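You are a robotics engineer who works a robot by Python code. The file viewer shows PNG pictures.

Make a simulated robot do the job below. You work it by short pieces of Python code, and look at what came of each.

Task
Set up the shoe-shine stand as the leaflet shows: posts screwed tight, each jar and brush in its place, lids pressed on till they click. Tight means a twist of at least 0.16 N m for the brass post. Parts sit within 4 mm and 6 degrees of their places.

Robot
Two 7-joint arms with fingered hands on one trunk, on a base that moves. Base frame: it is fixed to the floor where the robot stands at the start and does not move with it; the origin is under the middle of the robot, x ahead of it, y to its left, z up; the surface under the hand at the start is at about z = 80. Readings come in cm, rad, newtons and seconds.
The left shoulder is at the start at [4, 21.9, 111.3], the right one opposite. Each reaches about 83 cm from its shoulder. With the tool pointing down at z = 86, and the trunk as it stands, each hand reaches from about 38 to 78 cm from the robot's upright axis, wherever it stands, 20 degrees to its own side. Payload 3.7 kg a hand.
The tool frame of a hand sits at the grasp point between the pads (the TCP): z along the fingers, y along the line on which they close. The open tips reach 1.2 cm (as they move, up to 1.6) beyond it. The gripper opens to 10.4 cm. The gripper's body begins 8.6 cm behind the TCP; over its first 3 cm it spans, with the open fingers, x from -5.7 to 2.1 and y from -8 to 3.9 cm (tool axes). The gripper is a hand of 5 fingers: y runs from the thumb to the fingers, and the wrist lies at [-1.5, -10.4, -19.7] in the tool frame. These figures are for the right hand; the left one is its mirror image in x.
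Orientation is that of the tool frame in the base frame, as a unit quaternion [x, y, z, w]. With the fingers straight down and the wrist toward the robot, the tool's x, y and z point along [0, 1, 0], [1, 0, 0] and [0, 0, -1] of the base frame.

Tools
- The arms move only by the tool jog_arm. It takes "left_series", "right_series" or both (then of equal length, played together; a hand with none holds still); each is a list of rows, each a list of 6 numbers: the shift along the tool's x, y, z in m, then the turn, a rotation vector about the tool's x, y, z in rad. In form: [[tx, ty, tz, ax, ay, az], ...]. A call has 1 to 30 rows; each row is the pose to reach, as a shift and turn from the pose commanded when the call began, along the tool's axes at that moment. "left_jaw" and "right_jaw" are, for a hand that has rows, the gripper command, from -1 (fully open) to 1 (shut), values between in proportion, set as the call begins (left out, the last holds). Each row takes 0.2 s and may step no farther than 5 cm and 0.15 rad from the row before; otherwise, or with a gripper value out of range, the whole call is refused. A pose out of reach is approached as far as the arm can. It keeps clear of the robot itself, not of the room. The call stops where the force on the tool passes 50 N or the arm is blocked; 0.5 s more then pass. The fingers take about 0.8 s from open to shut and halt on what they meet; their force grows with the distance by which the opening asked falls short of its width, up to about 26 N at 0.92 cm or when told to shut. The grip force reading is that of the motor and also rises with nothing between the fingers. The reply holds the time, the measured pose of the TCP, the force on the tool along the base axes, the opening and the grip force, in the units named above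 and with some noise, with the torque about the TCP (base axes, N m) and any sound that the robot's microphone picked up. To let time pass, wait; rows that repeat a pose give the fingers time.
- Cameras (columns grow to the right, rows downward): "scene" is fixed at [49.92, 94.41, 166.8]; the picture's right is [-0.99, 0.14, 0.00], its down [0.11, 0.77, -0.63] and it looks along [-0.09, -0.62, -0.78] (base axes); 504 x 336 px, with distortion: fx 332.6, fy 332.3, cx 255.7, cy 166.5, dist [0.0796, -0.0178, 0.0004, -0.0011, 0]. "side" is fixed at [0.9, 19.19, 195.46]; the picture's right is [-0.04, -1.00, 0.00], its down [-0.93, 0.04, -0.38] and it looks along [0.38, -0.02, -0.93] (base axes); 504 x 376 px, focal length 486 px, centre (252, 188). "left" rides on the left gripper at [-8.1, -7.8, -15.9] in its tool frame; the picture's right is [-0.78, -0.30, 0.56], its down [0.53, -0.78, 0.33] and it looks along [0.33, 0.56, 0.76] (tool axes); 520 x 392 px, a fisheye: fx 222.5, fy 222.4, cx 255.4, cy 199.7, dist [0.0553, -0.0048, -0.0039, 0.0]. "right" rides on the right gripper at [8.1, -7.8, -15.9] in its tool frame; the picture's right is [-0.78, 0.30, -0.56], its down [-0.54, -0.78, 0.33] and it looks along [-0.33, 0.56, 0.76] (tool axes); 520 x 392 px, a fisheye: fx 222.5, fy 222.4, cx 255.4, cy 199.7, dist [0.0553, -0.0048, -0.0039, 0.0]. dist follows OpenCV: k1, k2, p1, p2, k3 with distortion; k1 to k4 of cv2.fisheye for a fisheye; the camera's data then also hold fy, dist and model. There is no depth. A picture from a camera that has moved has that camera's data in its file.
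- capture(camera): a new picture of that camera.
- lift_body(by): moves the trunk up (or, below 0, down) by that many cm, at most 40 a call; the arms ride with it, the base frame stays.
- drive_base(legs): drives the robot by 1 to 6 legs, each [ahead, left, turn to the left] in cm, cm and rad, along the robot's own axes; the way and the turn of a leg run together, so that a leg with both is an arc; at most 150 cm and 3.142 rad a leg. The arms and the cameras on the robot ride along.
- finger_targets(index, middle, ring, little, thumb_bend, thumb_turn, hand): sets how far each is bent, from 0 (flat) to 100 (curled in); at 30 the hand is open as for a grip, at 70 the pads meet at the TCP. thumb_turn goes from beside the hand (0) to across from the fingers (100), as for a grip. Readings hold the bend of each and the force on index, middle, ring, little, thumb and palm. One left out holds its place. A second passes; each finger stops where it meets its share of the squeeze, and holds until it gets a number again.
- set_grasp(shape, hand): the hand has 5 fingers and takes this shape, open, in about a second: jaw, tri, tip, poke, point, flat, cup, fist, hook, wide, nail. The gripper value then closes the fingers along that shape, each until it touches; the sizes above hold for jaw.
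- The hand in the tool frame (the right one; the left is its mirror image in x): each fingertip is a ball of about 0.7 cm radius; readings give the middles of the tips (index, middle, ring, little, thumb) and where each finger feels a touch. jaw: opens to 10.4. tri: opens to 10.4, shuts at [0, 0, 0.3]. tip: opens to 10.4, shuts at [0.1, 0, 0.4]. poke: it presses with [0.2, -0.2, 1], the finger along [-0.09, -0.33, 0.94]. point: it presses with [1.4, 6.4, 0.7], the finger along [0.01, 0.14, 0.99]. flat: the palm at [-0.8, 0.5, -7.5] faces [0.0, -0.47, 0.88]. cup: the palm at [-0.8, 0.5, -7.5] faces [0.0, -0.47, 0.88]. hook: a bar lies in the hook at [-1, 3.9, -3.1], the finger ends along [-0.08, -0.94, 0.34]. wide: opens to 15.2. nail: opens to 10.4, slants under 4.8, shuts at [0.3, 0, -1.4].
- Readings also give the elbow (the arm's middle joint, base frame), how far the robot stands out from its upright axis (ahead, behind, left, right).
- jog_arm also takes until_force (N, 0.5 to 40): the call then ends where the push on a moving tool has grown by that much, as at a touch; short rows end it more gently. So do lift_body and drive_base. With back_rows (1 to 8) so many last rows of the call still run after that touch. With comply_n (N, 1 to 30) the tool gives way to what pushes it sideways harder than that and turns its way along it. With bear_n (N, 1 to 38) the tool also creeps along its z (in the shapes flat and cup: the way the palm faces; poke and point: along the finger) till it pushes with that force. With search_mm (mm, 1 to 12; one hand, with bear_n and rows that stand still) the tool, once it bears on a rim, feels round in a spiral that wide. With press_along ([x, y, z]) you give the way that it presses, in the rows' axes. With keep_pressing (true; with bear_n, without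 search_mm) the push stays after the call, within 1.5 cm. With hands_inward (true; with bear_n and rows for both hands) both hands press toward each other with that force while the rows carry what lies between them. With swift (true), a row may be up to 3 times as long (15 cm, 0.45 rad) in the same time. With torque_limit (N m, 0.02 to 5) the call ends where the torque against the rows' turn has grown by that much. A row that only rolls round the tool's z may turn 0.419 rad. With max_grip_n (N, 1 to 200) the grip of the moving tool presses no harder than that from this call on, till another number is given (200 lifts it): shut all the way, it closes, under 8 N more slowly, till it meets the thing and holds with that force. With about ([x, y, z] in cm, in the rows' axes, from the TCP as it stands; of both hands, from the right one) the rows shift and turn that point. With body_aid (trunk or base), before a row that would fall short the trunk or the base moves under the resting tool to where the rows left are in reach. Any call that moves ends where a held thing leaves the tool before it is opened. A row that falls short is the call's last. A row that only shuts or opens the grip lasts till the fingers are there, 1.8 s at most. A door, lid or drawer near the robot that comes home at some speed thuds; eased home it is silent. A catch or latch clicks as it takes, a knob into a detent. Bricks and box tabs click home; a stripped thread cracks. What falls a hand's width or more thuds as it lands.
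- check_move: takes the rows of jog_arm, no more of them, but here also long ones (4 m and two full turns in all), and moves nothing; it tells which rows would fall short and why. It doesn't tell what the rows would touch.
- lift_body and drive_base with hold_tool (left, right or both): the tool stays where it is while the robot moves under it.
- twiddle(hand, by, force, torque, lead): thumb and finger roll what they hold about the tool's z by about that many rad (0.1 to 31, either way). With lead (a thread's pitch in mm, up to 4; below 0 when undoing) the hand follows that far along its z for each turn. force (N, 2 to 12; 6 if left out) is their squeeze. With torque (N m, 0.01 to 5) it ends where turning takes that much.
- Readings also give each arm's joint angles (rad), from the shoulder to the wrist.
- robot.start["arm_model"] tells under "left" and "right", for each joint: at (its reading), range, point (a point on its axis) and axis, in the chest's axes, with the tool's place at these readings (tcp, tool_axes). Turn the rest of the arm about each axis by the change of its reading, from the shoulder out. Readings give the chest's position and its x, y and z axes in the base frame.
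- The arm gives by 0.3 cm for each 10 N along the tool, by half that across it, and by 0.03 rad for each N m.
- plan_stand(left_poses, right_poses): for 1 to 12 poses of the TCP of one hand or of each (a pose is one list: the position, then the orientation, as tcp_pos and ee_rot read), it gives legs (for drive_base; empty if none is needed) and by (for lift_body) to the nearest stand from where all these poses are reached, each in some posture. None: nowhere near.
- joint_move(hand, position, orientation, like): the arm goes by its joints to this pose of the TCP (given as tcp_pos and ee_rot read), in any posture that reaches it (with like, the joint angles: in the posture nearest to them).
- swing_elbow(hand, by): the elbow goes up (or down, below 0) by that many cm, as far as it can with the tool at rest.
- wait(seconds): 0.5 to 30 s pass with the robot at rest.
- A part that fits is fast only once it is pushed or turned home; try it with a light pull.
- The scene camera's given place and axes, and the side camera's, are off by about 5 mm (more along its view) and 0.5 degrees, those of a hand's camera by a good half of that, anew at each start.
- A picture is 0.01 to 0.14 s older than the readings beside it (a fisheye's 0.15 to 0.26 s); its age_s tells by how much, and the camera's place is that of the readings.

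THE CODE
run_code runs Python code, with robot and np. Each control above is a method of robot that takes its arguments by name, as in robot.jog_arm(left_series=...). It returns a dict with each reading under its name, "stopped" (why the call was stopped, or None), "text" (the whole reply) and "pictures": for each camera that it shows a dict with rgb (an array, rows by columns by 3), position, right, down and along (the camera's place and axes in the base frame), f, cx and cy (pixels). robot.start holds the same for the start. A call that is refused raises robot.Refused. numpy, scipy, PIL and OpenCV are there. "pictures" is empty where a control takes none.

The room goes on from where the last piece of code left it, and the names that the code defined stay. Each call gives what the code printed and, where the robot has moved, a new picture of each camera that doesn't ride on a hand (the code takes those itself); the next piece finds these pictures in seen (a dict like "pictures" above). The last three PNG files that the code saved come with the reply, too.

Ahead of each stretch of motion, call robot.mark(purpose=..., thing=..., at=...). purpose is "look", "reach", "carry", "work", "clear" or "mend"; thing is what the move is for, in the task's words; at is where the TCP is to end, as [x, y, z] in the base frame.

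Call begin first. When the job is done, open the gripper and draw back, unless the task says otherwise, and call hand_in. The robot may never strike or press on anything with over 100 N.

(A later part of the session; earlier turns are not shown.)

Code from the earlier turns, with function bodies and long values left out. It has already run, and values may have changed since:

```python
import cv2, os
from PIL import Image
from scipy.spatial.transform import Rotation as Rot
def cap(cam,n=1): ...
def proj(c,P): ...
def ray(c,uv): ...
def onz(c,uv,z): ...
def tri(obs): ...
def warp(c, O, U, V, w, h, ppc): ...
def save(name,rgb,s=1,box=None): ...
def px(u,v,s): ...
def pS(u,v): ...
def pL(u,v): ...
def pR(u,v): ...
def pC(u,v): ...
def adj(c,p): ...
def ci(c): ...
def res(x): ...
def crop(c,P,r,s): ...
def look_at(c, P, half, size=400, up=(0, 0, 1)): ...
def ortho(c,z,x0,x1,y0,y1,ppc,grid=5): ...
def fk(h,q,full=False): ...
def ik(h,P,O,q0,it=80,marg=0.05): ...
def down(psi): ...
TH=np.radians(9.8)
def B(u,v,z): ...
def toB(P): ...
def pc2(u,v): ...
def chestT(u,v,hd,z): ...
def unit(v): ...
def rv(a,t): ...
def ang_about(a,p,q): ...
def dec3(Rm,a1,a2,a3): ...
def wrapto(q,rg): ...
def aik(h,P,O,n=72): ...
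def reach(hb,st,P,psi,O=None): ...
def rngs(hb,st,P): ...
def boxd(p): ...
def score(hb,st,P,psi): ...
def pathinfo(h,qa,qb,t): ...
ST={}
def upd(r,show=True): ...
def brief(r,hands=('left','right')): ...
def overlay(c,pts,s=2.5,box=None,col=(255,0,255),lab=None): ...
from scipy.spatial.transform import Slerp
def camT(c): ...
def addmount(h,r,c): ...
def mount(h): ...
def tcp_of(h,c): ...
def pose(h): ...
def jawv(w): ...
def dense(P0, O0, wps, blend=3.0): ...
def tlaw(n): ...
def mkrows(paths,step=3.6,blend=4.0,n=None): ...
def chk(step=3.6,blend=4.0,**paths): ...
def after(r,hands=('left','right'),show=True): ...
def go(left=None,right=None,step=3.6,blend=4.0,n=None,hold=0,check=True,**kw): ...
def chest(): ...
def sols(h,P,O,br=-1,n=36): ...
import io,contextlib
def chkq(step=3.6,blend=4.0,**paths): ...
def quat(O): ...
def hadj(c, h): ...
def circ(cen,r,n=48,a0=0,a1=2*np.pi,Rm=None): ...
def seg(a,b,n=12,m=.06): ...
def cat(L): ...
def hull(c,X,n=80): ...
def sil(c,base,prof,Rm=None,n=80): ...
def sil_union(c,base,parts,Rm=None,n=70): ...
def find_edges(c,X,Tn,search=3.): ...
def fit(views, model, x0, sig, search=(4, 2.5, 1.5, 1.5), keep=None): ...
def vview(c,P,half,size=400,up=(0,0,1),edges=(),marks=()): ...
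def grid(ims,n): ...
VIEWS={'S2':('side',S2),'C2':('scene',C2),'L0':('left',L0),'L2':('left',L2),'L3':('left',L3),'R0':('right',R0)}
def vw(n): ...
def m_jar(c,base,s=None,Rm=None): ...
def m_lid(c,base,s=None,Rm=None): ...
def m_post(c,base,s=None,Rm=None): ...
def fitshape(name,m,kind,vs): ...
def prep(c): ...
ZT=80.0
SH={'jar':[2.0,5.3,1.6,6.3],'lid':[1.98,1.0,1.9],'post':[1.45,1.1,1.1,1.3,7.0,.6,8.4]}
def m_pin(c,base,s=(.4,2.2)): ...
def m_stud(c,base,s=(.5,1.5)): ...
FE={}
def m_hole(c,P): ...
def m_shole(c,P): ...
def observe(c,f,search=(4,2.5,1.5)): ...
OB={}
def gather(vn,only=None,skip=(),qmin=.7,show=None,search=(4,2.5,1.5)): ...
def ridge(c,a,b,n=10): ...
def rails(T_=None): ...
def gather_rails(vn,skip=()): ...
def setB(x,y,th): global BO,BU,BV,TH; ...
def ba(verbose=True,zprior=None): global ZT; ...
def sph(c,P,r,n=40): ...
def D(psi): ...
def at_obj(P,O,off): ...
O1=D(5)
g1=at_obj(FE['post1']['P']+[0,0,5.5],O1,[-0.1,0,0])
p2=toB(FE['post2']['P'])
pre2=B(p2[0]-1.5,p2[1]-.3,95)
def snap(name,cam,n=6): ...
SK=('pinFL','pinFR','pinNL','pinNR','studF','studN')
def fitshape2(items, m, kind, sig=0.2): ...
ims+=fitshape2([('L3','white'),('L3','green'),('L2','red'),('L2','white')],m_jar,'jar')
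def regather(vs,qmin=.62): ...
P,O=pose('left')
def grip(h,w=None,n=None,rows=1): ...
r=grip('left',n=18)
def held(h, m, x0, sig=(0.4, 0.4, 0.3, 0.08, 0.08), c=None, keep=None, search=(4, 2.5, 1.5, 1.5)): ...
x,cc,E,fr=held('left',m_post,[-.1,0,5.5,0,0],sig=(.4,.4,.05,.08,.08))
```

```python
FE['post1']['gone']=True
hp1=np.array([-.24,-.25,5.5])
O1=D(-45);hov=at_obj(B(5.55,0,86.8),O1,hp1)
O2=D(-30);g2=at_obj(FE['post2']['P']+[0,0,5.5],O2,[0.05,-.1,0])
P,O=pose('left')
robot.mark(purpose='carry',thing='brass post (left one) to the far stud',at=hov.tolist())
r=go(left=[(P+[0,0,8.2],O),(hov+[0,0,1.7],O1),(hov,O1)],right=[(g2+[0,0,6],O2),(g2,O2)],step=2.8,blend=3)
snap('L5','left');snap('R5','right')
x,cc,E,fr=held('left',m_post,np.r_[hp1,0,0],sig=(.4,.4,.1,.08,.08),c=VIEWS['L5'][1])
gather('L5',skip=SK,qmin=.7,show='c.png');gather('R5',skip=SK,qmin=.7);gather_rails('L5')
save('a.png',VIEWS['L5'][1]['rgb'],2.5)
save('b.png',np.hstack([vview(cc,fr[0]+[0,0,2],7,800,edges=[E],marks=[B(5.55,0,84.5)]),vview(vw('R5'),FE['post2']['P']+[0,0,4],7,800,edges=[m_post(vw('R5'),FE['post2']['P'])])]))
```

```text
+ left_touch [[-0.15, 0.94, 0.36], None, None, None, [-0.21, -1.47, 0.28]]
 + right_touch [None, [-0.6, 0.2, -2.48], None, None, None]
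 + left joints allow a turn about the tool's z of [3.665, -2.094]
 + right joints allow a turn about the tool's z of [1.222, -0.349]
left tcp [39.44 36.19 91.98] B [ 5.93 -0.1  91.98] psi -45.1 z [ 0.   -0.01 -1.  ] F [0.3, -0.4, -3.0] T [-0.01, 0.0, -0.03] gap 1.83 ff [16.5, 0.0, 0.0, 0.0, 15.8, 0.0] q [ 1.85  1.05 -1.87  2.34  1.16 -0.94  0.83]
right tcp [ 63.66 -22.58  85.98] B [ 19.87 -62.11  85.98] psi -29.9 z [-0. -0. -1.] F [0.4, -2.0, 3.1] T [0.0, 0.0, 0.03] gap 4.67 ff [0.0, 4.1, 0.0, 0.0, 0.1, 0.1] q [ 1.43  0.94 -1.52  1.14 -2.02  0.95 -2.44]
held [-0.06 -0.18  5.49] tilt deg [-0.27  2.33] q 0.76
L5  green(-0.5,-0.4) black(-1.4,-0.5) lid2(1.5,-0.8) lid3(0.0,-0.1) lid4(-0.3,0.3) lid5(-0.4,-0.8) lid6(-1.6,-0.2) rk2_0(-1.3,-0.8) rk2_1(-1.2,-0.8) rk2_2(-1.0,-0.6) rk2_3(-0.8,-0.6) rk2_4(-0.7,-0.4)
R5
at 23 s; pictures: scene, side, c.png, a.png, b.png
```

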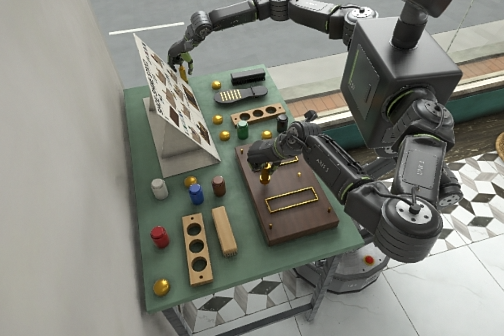

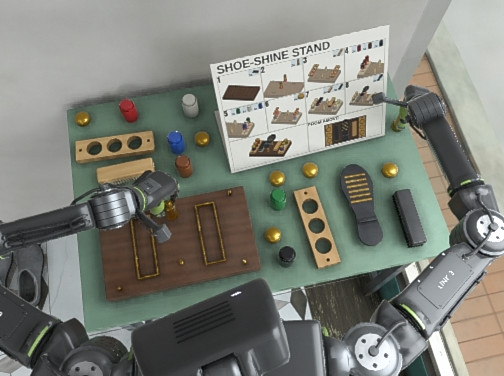

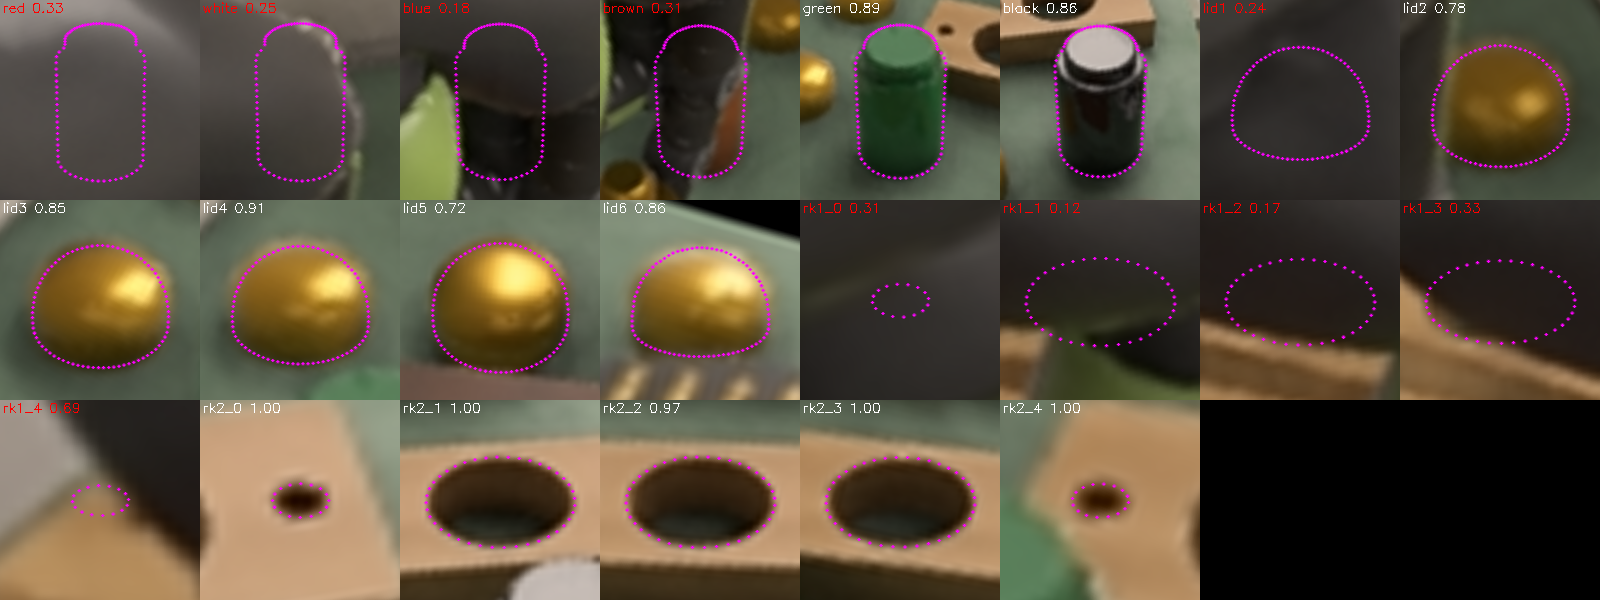

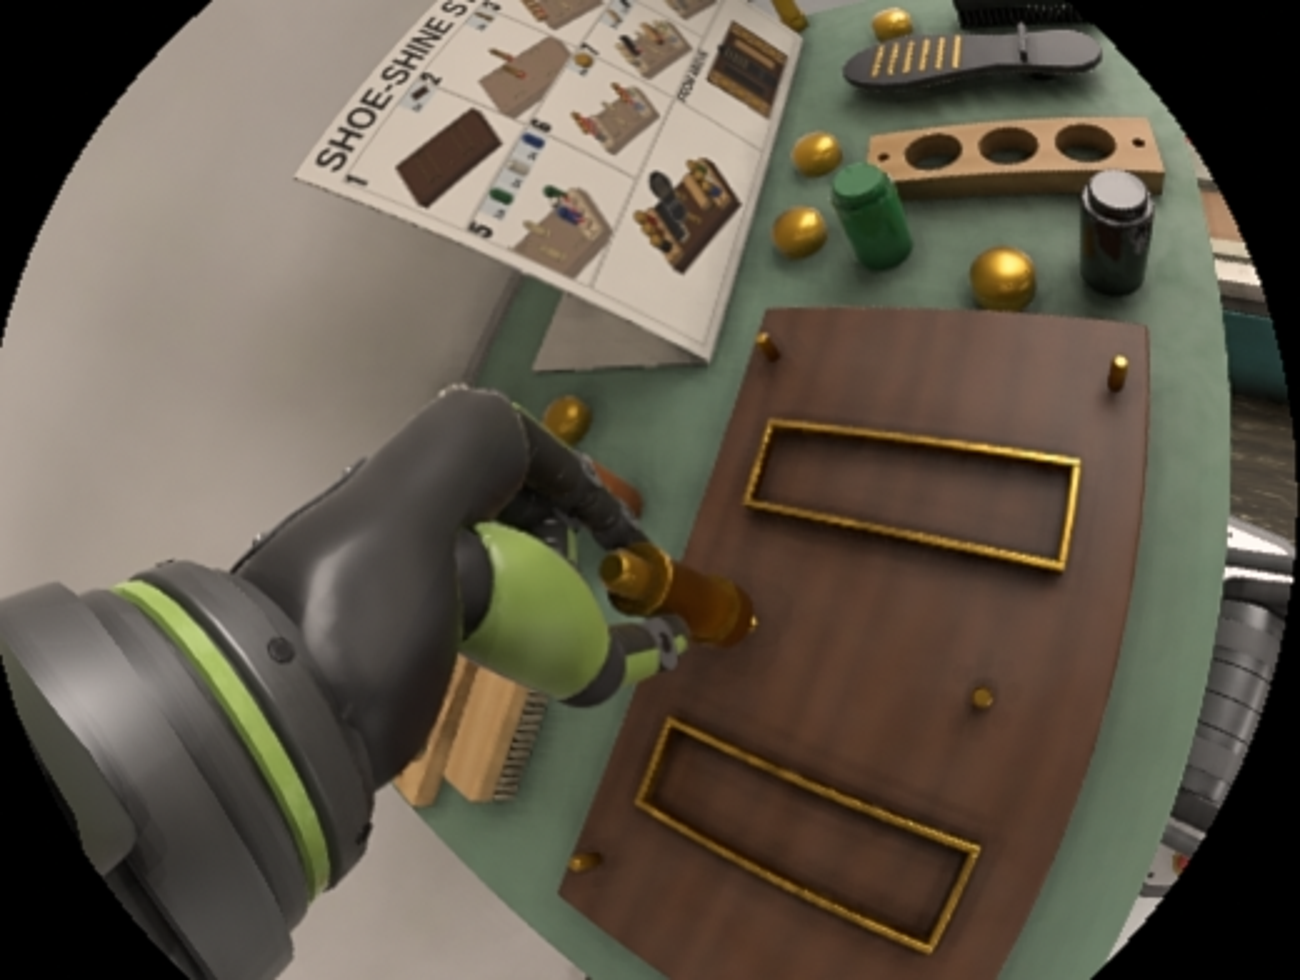

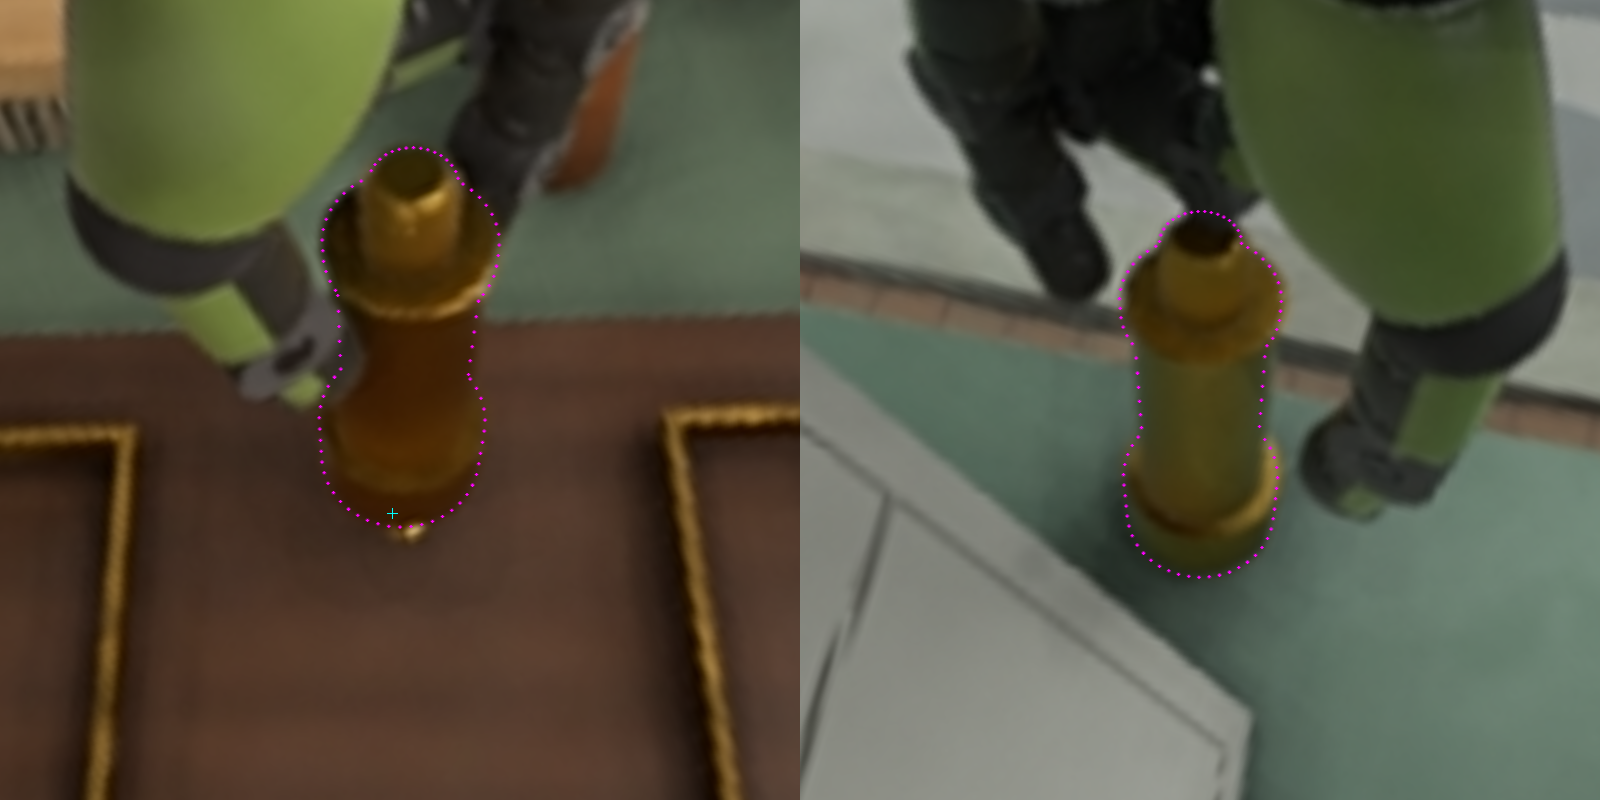

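```python
print(ST['right_fingertips'])
OB.pop(('L5','lid2'),None)
ba()
gather_rails('L5');ba()
# board top and pins / studs from all views
ZB=83.9
def m_board(c,x):
    z,hu,hv=x;C=[B(hu,hv,z),B(hu,-hv,z),B(-hu,-hv,z),B(-hu,hv,z)];out=[];cb=toB(c['position'])
    for i,vis in enumerate([cb[0]<hu,cb[1]>-hv,cb[0]>-hu,cb[1]<hv]):
        if vis: out.append(seg(C[i],C[(i+1)%4],24))
    return cat(out)
x,q=fit([vw(v) for v in('S2','C2','L0','L2','L3','L5','R0')],m_board,[83.9,10.4,18],[.5,.3,.3]);print('board',x,q)
ims=[]
for n,uv_,m in(('studN',(-5.55,0),m_stud),('studF',(5.55,0),m_stud),('pinNR',(-8.8,-14.4),m_pin),('pinFR',(8.8,-14.4),m_pin),('pinFL',(8.8,14.4),m_pin)):
    for v in('L5','L3','L0','L4','C2'):
        ims.append(vview(vw(v),B(*uv_,x[0]+.7),2,300,edges=[m(vw(v),B(*uv_,x[0]))]))
save('a.png',grid(ims,5))
```

```text
[[-0.04, 2.86, 0.36], [-0.93, -0.43, -4.81], [-2.49, -0.74, -5.46], [-3.61, -0.75, -6.18], [-0.07, -3.12, 0.31]]
side [ 0.45  0.37  0.3   0.05 -0.06  0.03] sd [0.27 0.36 0.28 0.17 0.12 0.08]
scene [ 0.32  0.17  0.11 -0.1  -0.08  0.03] sd [0.26 0.26 0.25 0.11 0.13 0.1 ]
left [ 0.11  0.48 -0.86 -0.04 -0.35  0.16] sd [0.17 0.12 0.23 0.07 0.07 0.06]
right [-0.26 -0.09 -0.54 -0.35 -0.31  0.03] sd [0.21 0.14 0.26 0.13 0.2  0.11]
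ZT 80.50 rack 82.36 board [33.38 35.12  0.  ] 9.78 {'u': 7.29, 'vi': 5.58, 'vo': 9.97, 'z': 85.1} sd [0.3  0.3  0.07 0.08 0.  ]
S2 0.10/0.10; C2 0.11/0.19; L0 0.14/0.08; L2 0.10/0.08; L3 0.16/0.14; R0 0.13/0.08; L4 0.08/0.48; R4 0.12/0.00; L5 0.24/0.11; R5 0.00/0.00
side [ 0.45  0.37  0.3   0.05 -0.06  0.02] sd [0.27 0.36 0.28 0.17 0.12 0.08]
scene [ 0.32  0.17  0.11 -0.1  -0.08  0.03] sd [0.26 0.26 0.25 0.11 0.13 0.1 ]
left [ 0.11  0.48 -0.86 -0.04 -0.35  0.16] sd [0.17 0.12 0.23 0.07 0.07 0.06]
right [-0.26 -0.09 -0.54 -0.35 -0.31  0.03] sd [0.21 0.14 0.26 0.13 0.2  0.11]
ZT 80.50 rack 82.36 board [33.38 35.11  0.  ] 9.79 {'u': 7.29, 'vi': 5.58, 'vo': 9.97, 'z': 85.1} sd [0.3  0.3  0.07 0.08 0.  ]
S2 0.10/0.10; C2 0.11/0.19; L0 0.14/0.08; L2 0.10/0.08; L3 0.16/0.14; R0 0.13/0.08; L4 0.08/0.48; R4 0.12/0.00; L5 0.24/0.11; R5 0.00/0.00
board [83.97 10.52 17.99] 0.6136363636363636
at 23 s; pictures: a.png
```

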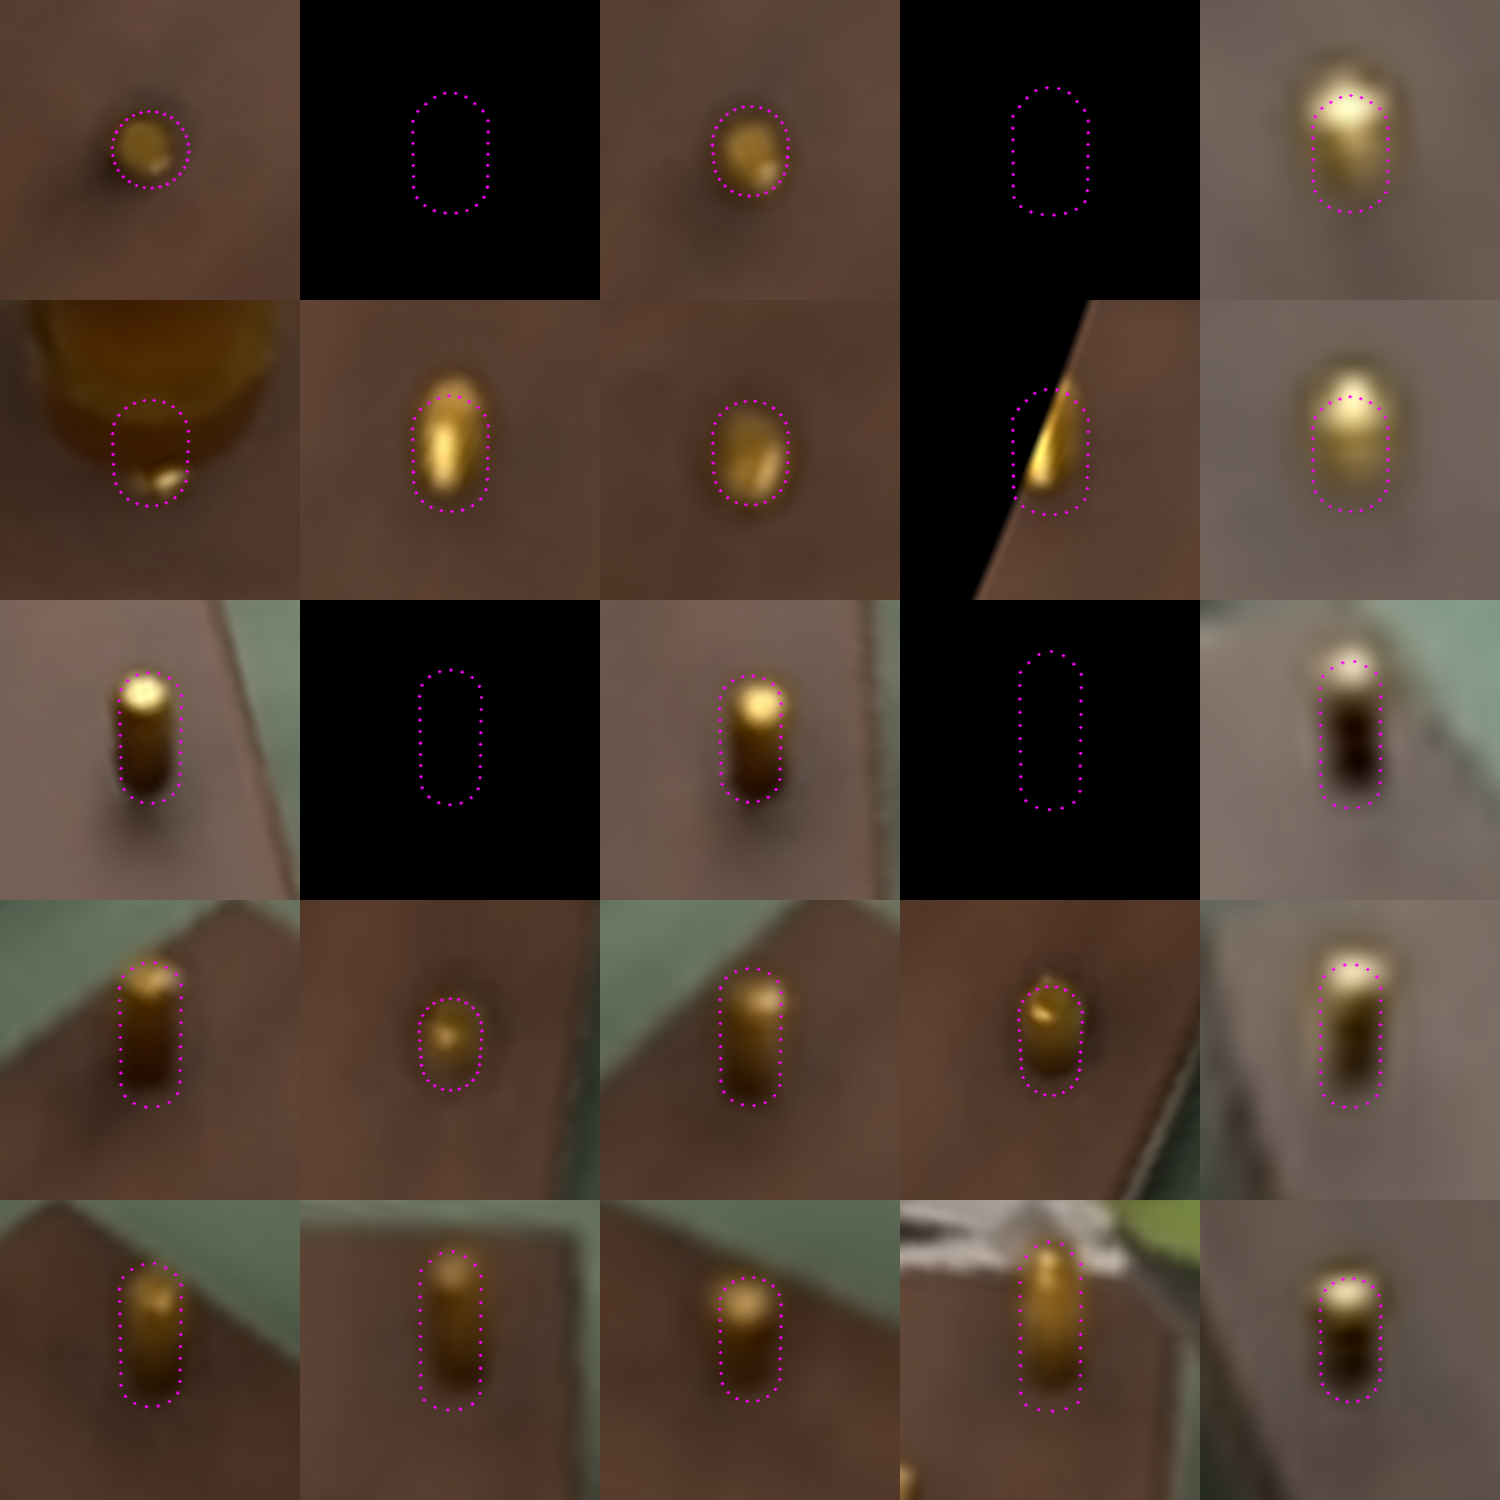

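```python
ZB=ZT+3.6
z0=tcp_of('left',VIEWS['L4'][1])[0][2]-ZT;print(z0)
x,cc,E,fr=held('left',m_post,[-.1,-.25,z0,0,0],sig=(.4,.4,.05,.08,.08),c=VIEWS['L5'][1])
print('base in B',toB(fr[0]),'axis',fr[1][:,2],pose('left')[0])
x4,_,_,_=held('left',m_post,[-.1,-.25,z0,0,0],sig=(.4,.4,.05,.08,.08),c=VIEWS['L4'][1])
# cross-check from the fixed cameras
Cn=snap('tmpC','scene',8);Sn=snap('tmpS','side',8)
def m_stud(c,base,s=(.4,1.7)): return sil(c,base,[(s[0],0),(s[0],s[1]-.15),(s[0]-.12,s[1])],n=30)
save('a.png',np.hstack([vview(c,fr[0]+[0,0,2],6,600,edges=[m_post(c,fr[0],None,fr[1]),m_stud(c,B(5.5,0,ZB))]) for c in(cc,Cn,Sn)]))
del VIEWS['tmpC'],VIEWS['tmpS']
```

```text
5.404998851418483
held [-0.18 -0.38  5.4 ] tilt deg [-0.15  2.27] q 0.76
base in B [ 5.79  0.02 86.63] axis [-0.03 -0.03  1.  ] [39.48 36.07 92.03]
held [-0.27 -0.37  5.41] tilt deg [-0.13 -0.3 ] q 0.89
at 23 s; pictures: a.png
```

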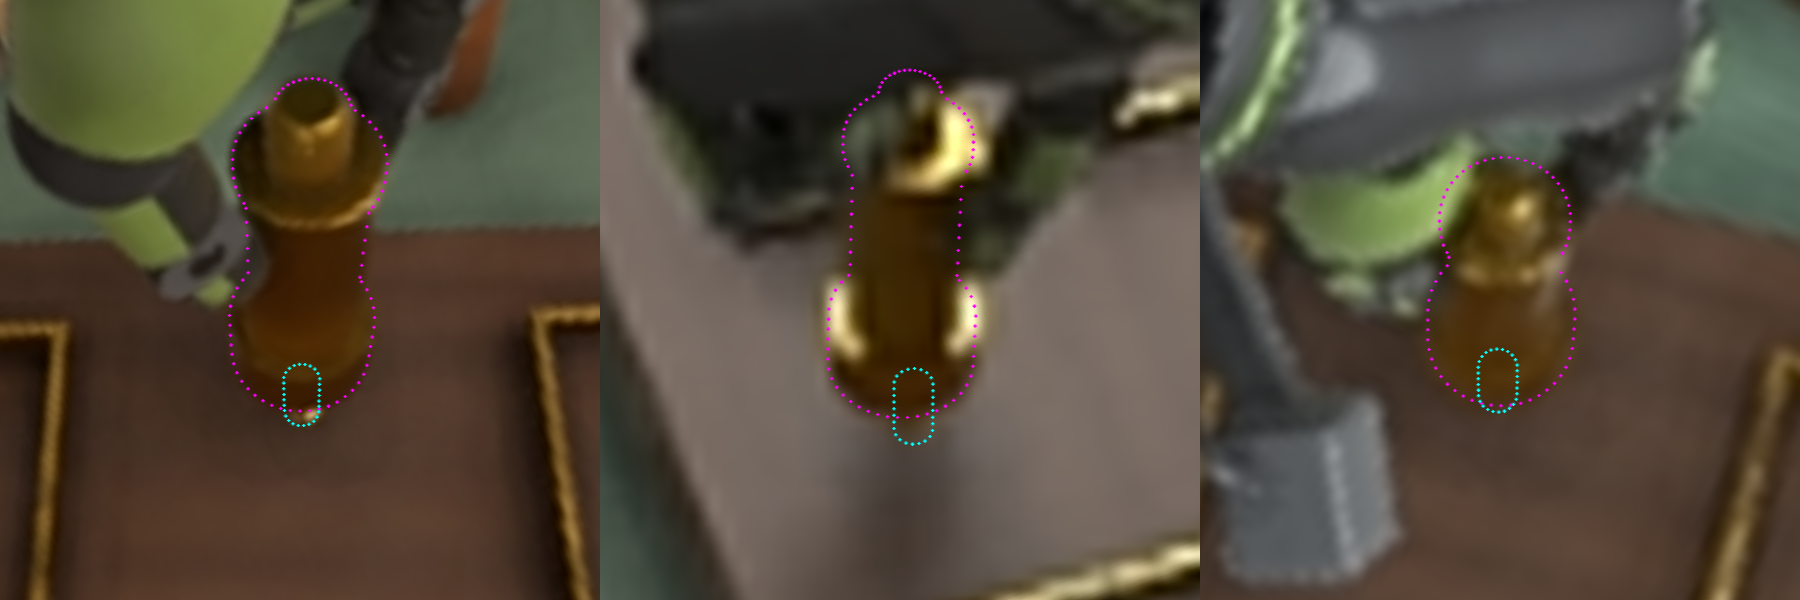

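```python
def place_pose(x,Ptg,psi,k=1.):
    O=D(psi)@Rot.from_rotvec([-k*x[3],-k*x[4],0]).as_matrix();return np.asarray(Ptg)-O@x[:3],O
def rows_to(h,poses):
    P0,O0=pose(h);return [np.r_[O0.T@(P-P0)/100,Rot.from_matrix(O0.T@O).as_rotvec()].tolist() for P,O in poses]
def jog(h,poses,show=True,**kw):
    r=robot.jog_arm(**{h+'_series':rows_to(h,poses)},**kw);return after(r,(h,),show)
xh=x.copy()
poses=[place_pose(xh,B(5.5,0,z),-45) for z in(86.5,86.3,86.0,85.7,85.4,85.1,84.8,84.5,84.2)]
robot.mark(purpose='carry',thing='brass post onto the far stud',at=poses[-1][0].tolist())
r=jog('left',poses,until_force=5)
print(pose('left')[0])
x,cc,E,fr=held('left',m_post,xh,sig=(.3,.3,.15,.06,.06));print('base in B',toB(fr[0]),'axis',fr[1][:,2])
Cn=hadj(cap('scene',6),'scene')
save('a.png',np.hstack([vview(c,fr[0]+[0,0,2],6,700,edges=[m_post(c,fr[0],None,fr[1]),m_stud(c,B(5.5,0,ZB))]) for c in(cc,Cn)]))
```

```text
STOPPED: stopped in row 6 (left hand): the force on the tool changed by as much as was asked; the commanded pose now lies on the row's line, as far along as the tool got
 + left_touch [[-0.1, 1.03, 0.27], None, None, None, [-0.21, -1.45, 0.29]]
 + right_touch [None, [-0.62, 0.32, -2.44], None, None, None]
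 + left joints allow a turn about the tool's z of [3.665, -2.094]
 + stopped in row 6 (left hand) the force on the tool changed by as much as was asked; the commanded pose now lies on the row's line, as far along as the tool got
left tcp [39.23 36.22 91.29] B [ 5.95  0.1  91.29] psi -45.0 z [-0.03 -0.03 -1.  ] F [-0.3, 0.8, -2.4] T [0.02, 0.02, -0.01] gap 1.83 ff [16.6, 0.1, 0.1, 0.0, 16.2, 0.1] q [ 1.82  1.07 -1.87  2.33  1.18 -0.91  0.81]
[39.3  36.26 91.18]
held [-0.19 -0.43  5.36] tilt deg [0.23 2.17] q 0.75
base in B [ 5.41  0.16 85.84] axis [ 0.01 -0.    1.  ]
at 24 s; pictures: scene, side, a.png
```

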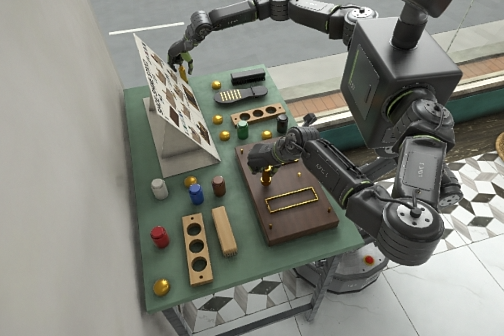

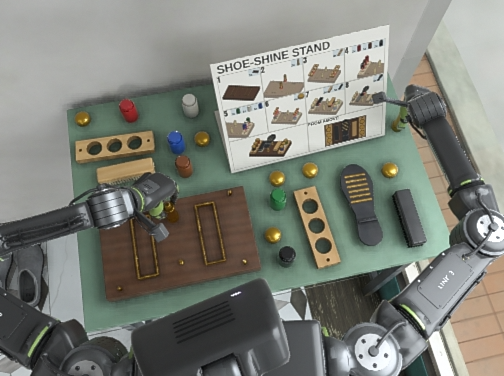

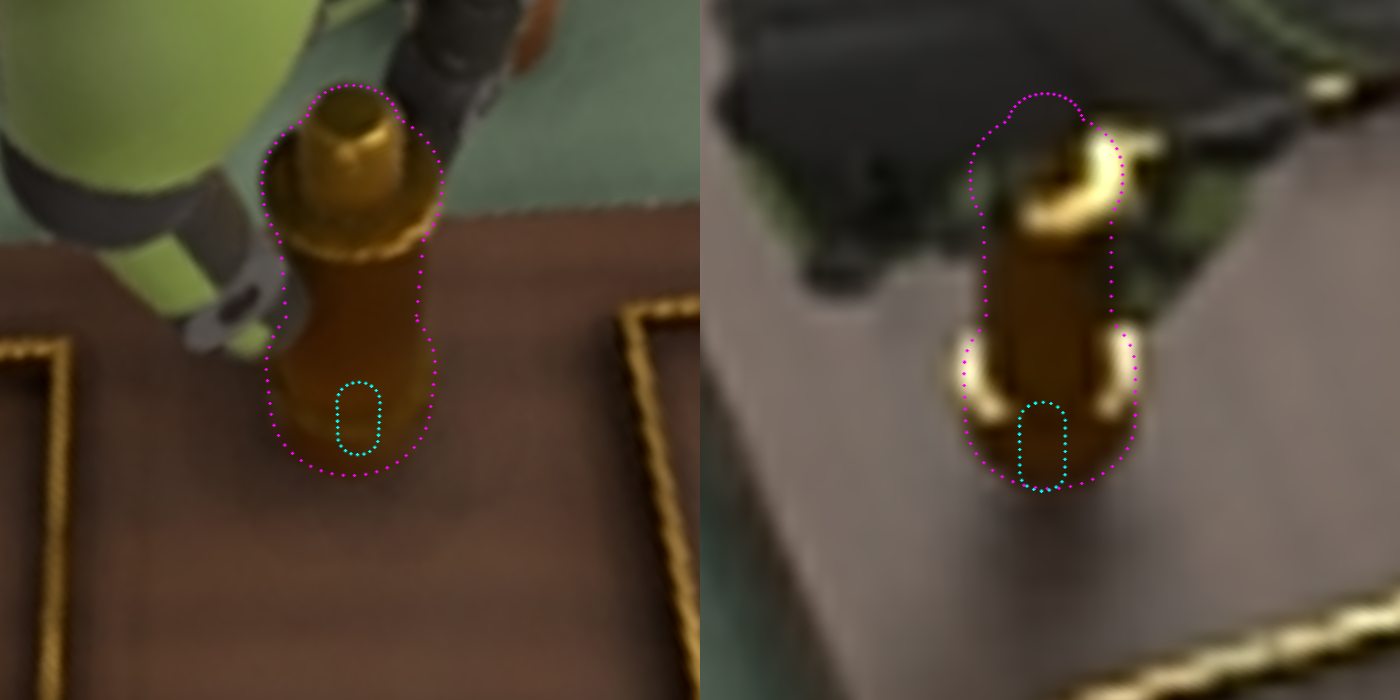

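```python
P,O=pose('left');d=B(5.5,0,0)-fr[0];d[2]=0
robot.mark(purpose='work',thing='brass post onto the far stud',at=(P+d-[0,0,.6]).tolist())
r=jog('left',[(P+d,O)]*7,bear_n=4)
print(pose('left')[0])
x,cc,E,fr=held('left',m_post,xh,sig=(.3,.3,.15,.06,.06));print('base in B',toB(fr[0]),'axis',fr[1][:,2])
Cn=hadj(cap('scene',6),'scene')
save('a.png',np.hstack([vview(c,fr[0]+[0,0,2],6,700,edges=[m_post(c,fr[0],None,fr[1]),m_stud(c,B(5.5,0,ZB))]) for c in(cc,Cn)]))
```

```text
+ left_mean force [0.23, 0.77, -2.66]
 + left_touch [[-0.32, 0.98, 0.43], None, None, None, [-0.21, -1.55, 0.33]]
 + right_mean force [-0.08, -1.0, 1.6]
 + right_touch [None, [-0.58, 0.22, -2.48], None, None, None]
 + left joints allow a turn about the tool's z of [3.665, -2.094]
left tcp [39.44 36.16 90.46] B [ 6.15  0.   90.46] psi -45.0 z [-0.03 -0.03 -1.  ] F [-0.9, 4.5, -1.1] T [0.01, -0.08, 0.03] gap 1.71 ff [15.1, 0.0, 0.0, 0.0, 17.5, 0.0] q [ 1.79  1.06 -1.88  2.32  1.14 -0.9   0.82]
[39.38 36.31 90.35]
held [-0.25 -0.44  5.39] tilt deg [-0.47  2.38] q 0.76
base in B [ 5.46  0.15 84.97] axis [-0.01  0.    1.  ]
at 26 s; pictures: scene, side, a.png
```

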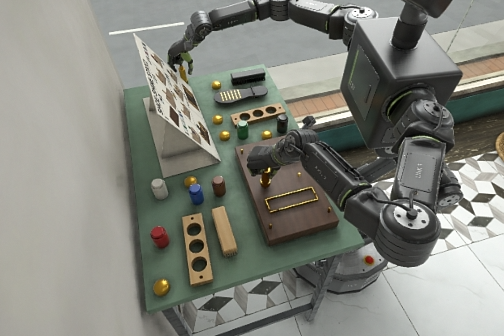

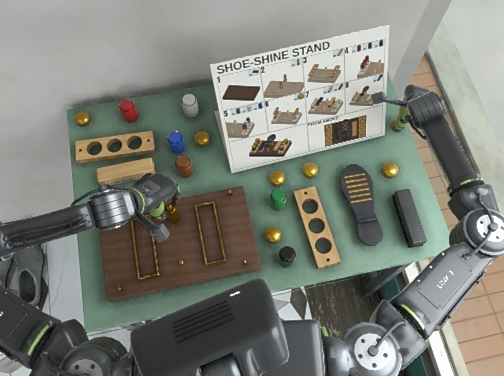

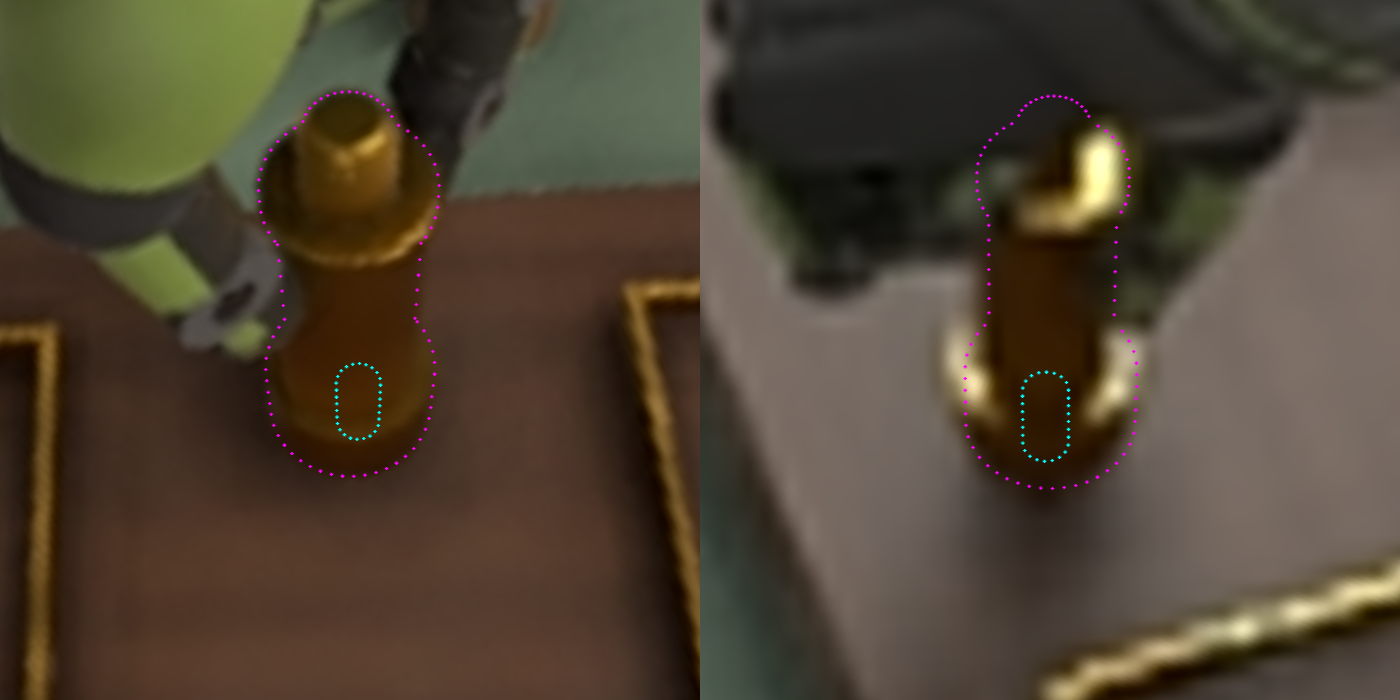

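```python
P,O=pose('left');Ps=B(5.48,0.17,84.95)
Pt=at_obj(Ps+[0,0,5.9],D(-45),[-.05,-.1,0])
robot.mark(purpose='work',thing='brass post: screw it tight',at=Pt.tolist())
r=jog('left',[(P,O),(P,O),((P+Pt)/2,Slerp([0,1],Rot.from_matrix([O,D(-45)]))(.5).as_matrix()),(Pt,D(-45))],left_jaw=jawv(3.2))
def stand(h,m,P0,sig=(.3,.3,.3,.04,.04),extra=(),dz=4,half=6):
    cc=hadj(prep(cap(h,5)),h);vs=[cc]+[hadj(prep(cap(e,6)),e) for e in extra]
    mod=lambda c,x:m(c,x[:3],None,Rot.from_rotvec([x[3],x[4],0]).as_matrix())
    x,q=fit(vs,mod,np.r_[P0,0,0],sig);P,O=pose(h)
    print('stands at B',toB(x[:3]),'tilt',np.degrees(x[3:]),'q %.2f'%q,'in tool',O.T@(x[:3]-P))
    return x,np.hstack([vview(c,x[:3]+[0,0,dz],half,600,edges=[mod(c,x)]) for c in vs])
x,im=stand('left',m_post,Ps,extra=('scene',));save('a.png',im)
```

```text
+ right_touch [None, [-0.46, 0.23, -2.53], None, None, None]
 + left joints allow a turn about the tool's z of [3.84, -2.094]
left tcp [39.03 35.96 90.77] B [ 5.71 -0.13 90.77] psi -45.0 z [ 0.  0. -1.] F [0.3, 0.1, -0.7] T [0.0, 0.01, 0.02] gap 3.1 ff [0.1, 0.0, 0.0, 0.1, 0.1, 0.0] q [ 1.8   1.05 -1.87  2.36  1.1  -0.94  0.87]
stands at B [ 5.54 -0.   84.88] tilt [-0.19  0.01] q 0.70 in tool [ 0.08 -0.14  5.96]
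at 29 s; pictures: scene, side, a.png
```

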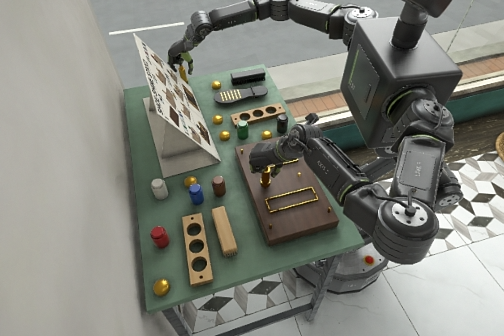

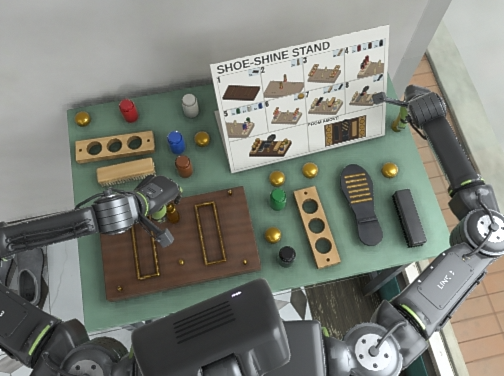

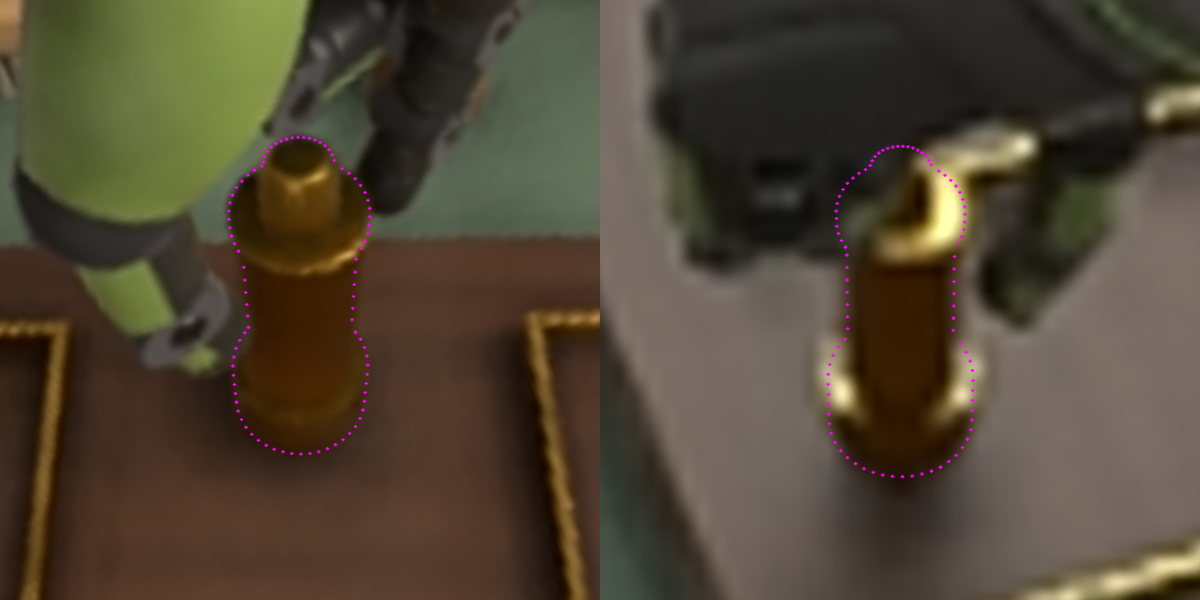

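```python
robot.mark(purpose='work',thing='brass post: screw it tight',at=(pose('left')[0]-[0,0,.3]).tolist())
r=robot.twiddle(hand='left',by=6.3,force=8,torque=0.22,lead=2.0);after(r,('left',));print(r['text'][:600])
xs,im=stand('left',m_post,B(5.54,0,84.7),sig=(.1,.1,.4,.02,.02),extra=('scene',));save('a.png',im)
```

```text
+ left_mean force [0.81, -0.47, 0.04]
 + right_mean force [0.01, -0.62, 1.2]
 + right_touch [None, [-0.48, 0.22, -2.47], None, None, None]
 + fingers rolled 6.301
 + strokes 12
left tcp [38.86 35.99 90.53] B [ 5.55 -0.07 90.53] psi -45.0 z [-0. -0. -1.] F [-0.6, -0.6, -0.2] T [-0.04, -0.01, 0.02] gap 2.88 ff [0.0, 0.0, 0.1, 0.0, 0.0, 0.0] q [ 1.8   1.05 -1.87  2.36  1.09 -0.94  0.87]
clock: 55.5
left_tcp_pos: [38.86, 35.99, 90.53]
left_ee_rot: [0.888, 0.46, -0.001, 0.001]
left_contact_force: [-0.6, -0.6, -0.2]
left_mean force: [0.81, -0.47, 0.04]
left_wrist_torque: [-0.04, -0.01, 0.02]
left_finger_gap: 2.88
left_grip_force: 0.1
left_shape: tip
left_bend: [58.0, 96.0, 97.0, 99.0, 57.0, 100.0]
left_finger forces: [0.0, 0.0, 0.1, 0.0, 0.0, 0.0]
left_fingertips: [[-0.04, 2.01, 0.48], [0.8, -0.3, -5.12], [2.47, -0.7, -5.92], [3.71, -0.68, -6.46], [0.06, -2.33, 0.2]]
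left_joint angles: [1.799, 1.049, -1.874, 2.356, 1.091, -0.939, 0.869]
left_elbow: [21.03, 70.82, 114.78]
right_t
stands at B [ 5.55  0.02 84.69] tilt [-0.06  0.16] q 0.69 in tool [ 0.09 -0.13  5.96]
at 56 s; pictures: scene, side, a.png
```

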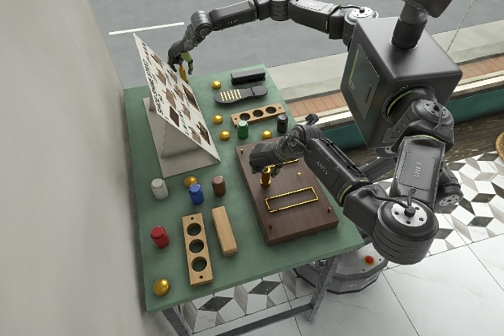

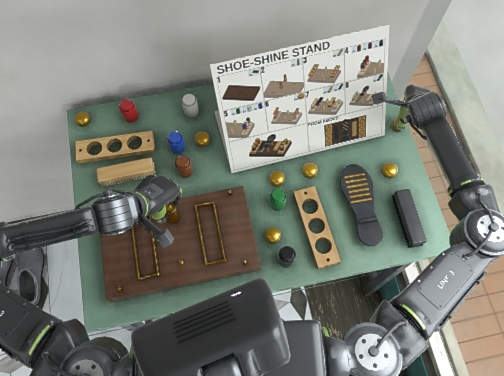

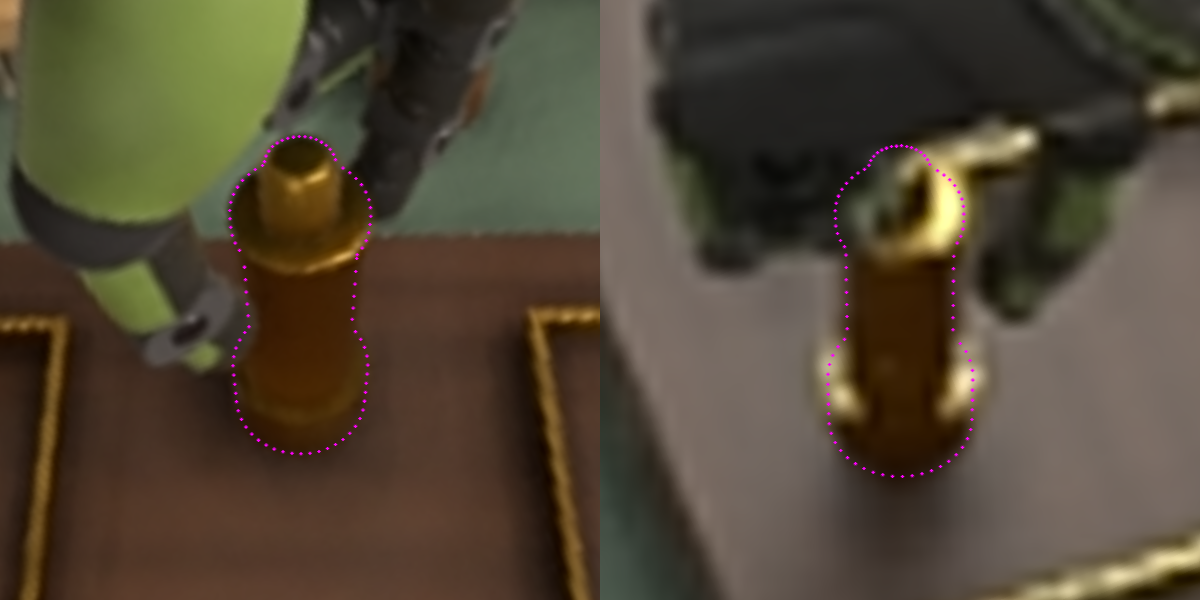

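```python
robot.mark(purpose='work',thing='brass post: screw it tight',at=(pose('left')[0]-[0,0,.5]).tolist())
r=robot.twiddle(hand='left',by=15.5,force=8,torque=0.22,lead=2.0);after(r,('left',));print(r['text'][-500:])
xs,im=stand('left',m_post,B(5.54,0,84.3),sig=(.1,.1,.4,.02,.02),extra=('scene',));save('a.png',im)
```

```text
STOPPED: it turns too hard, or the strokes slip, at about 0.11 N m
 + fingers rolled 15.237
 + strokes 27
left tcp [38.55 34.13 90.55] B [ 4.93 -1.85 90.55] psi -26.1 z [-0.01 -0.01 -1.  ] F [0.7, 0.0, 0.5] T [-0.02, -0.02, 0.01] gap 4.02 ff [0.1, 0.0, 0.0, 0.0, 0.1, 0.1] q [ 1.72  0.89 -1.79  2.41  0.93 -1.24  1.38]
 [-3.61, -0.75, -6.18], [-0.07, -3.12, 0.31]]
right_joint angles: [1.428, 0.941, -1.52, 1.141, -2.021, 0.948, -2.443]
right_elbow: [24.27, -24.24, 108.81]
trunk travel left (down, up): [-35.4, 11.7]
robot x, y, heading: [-0.0, 21.89, 0.001]
stands out: [68.9, 37.2, 52.0, 52.8]
chest position: [0.16, 22.03, 111.53]
chest axes: [[1.0, 0.0015, -0.002], [-0.0015, 1.0, 0.0011], [0.002, -0.0011, 1.0]]
fingers rolled: 15.237
strokes: 27
stopped: it turns too hard, or the strokes slip, at about 0.11 N m
stands at B [ 5.85 -0.25 84.46] tilt [0.5 0.8] q 0.48 in tool [ 1.96 -0.01  6.04]
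at 150 s; pictures: scene, side, a.png
```

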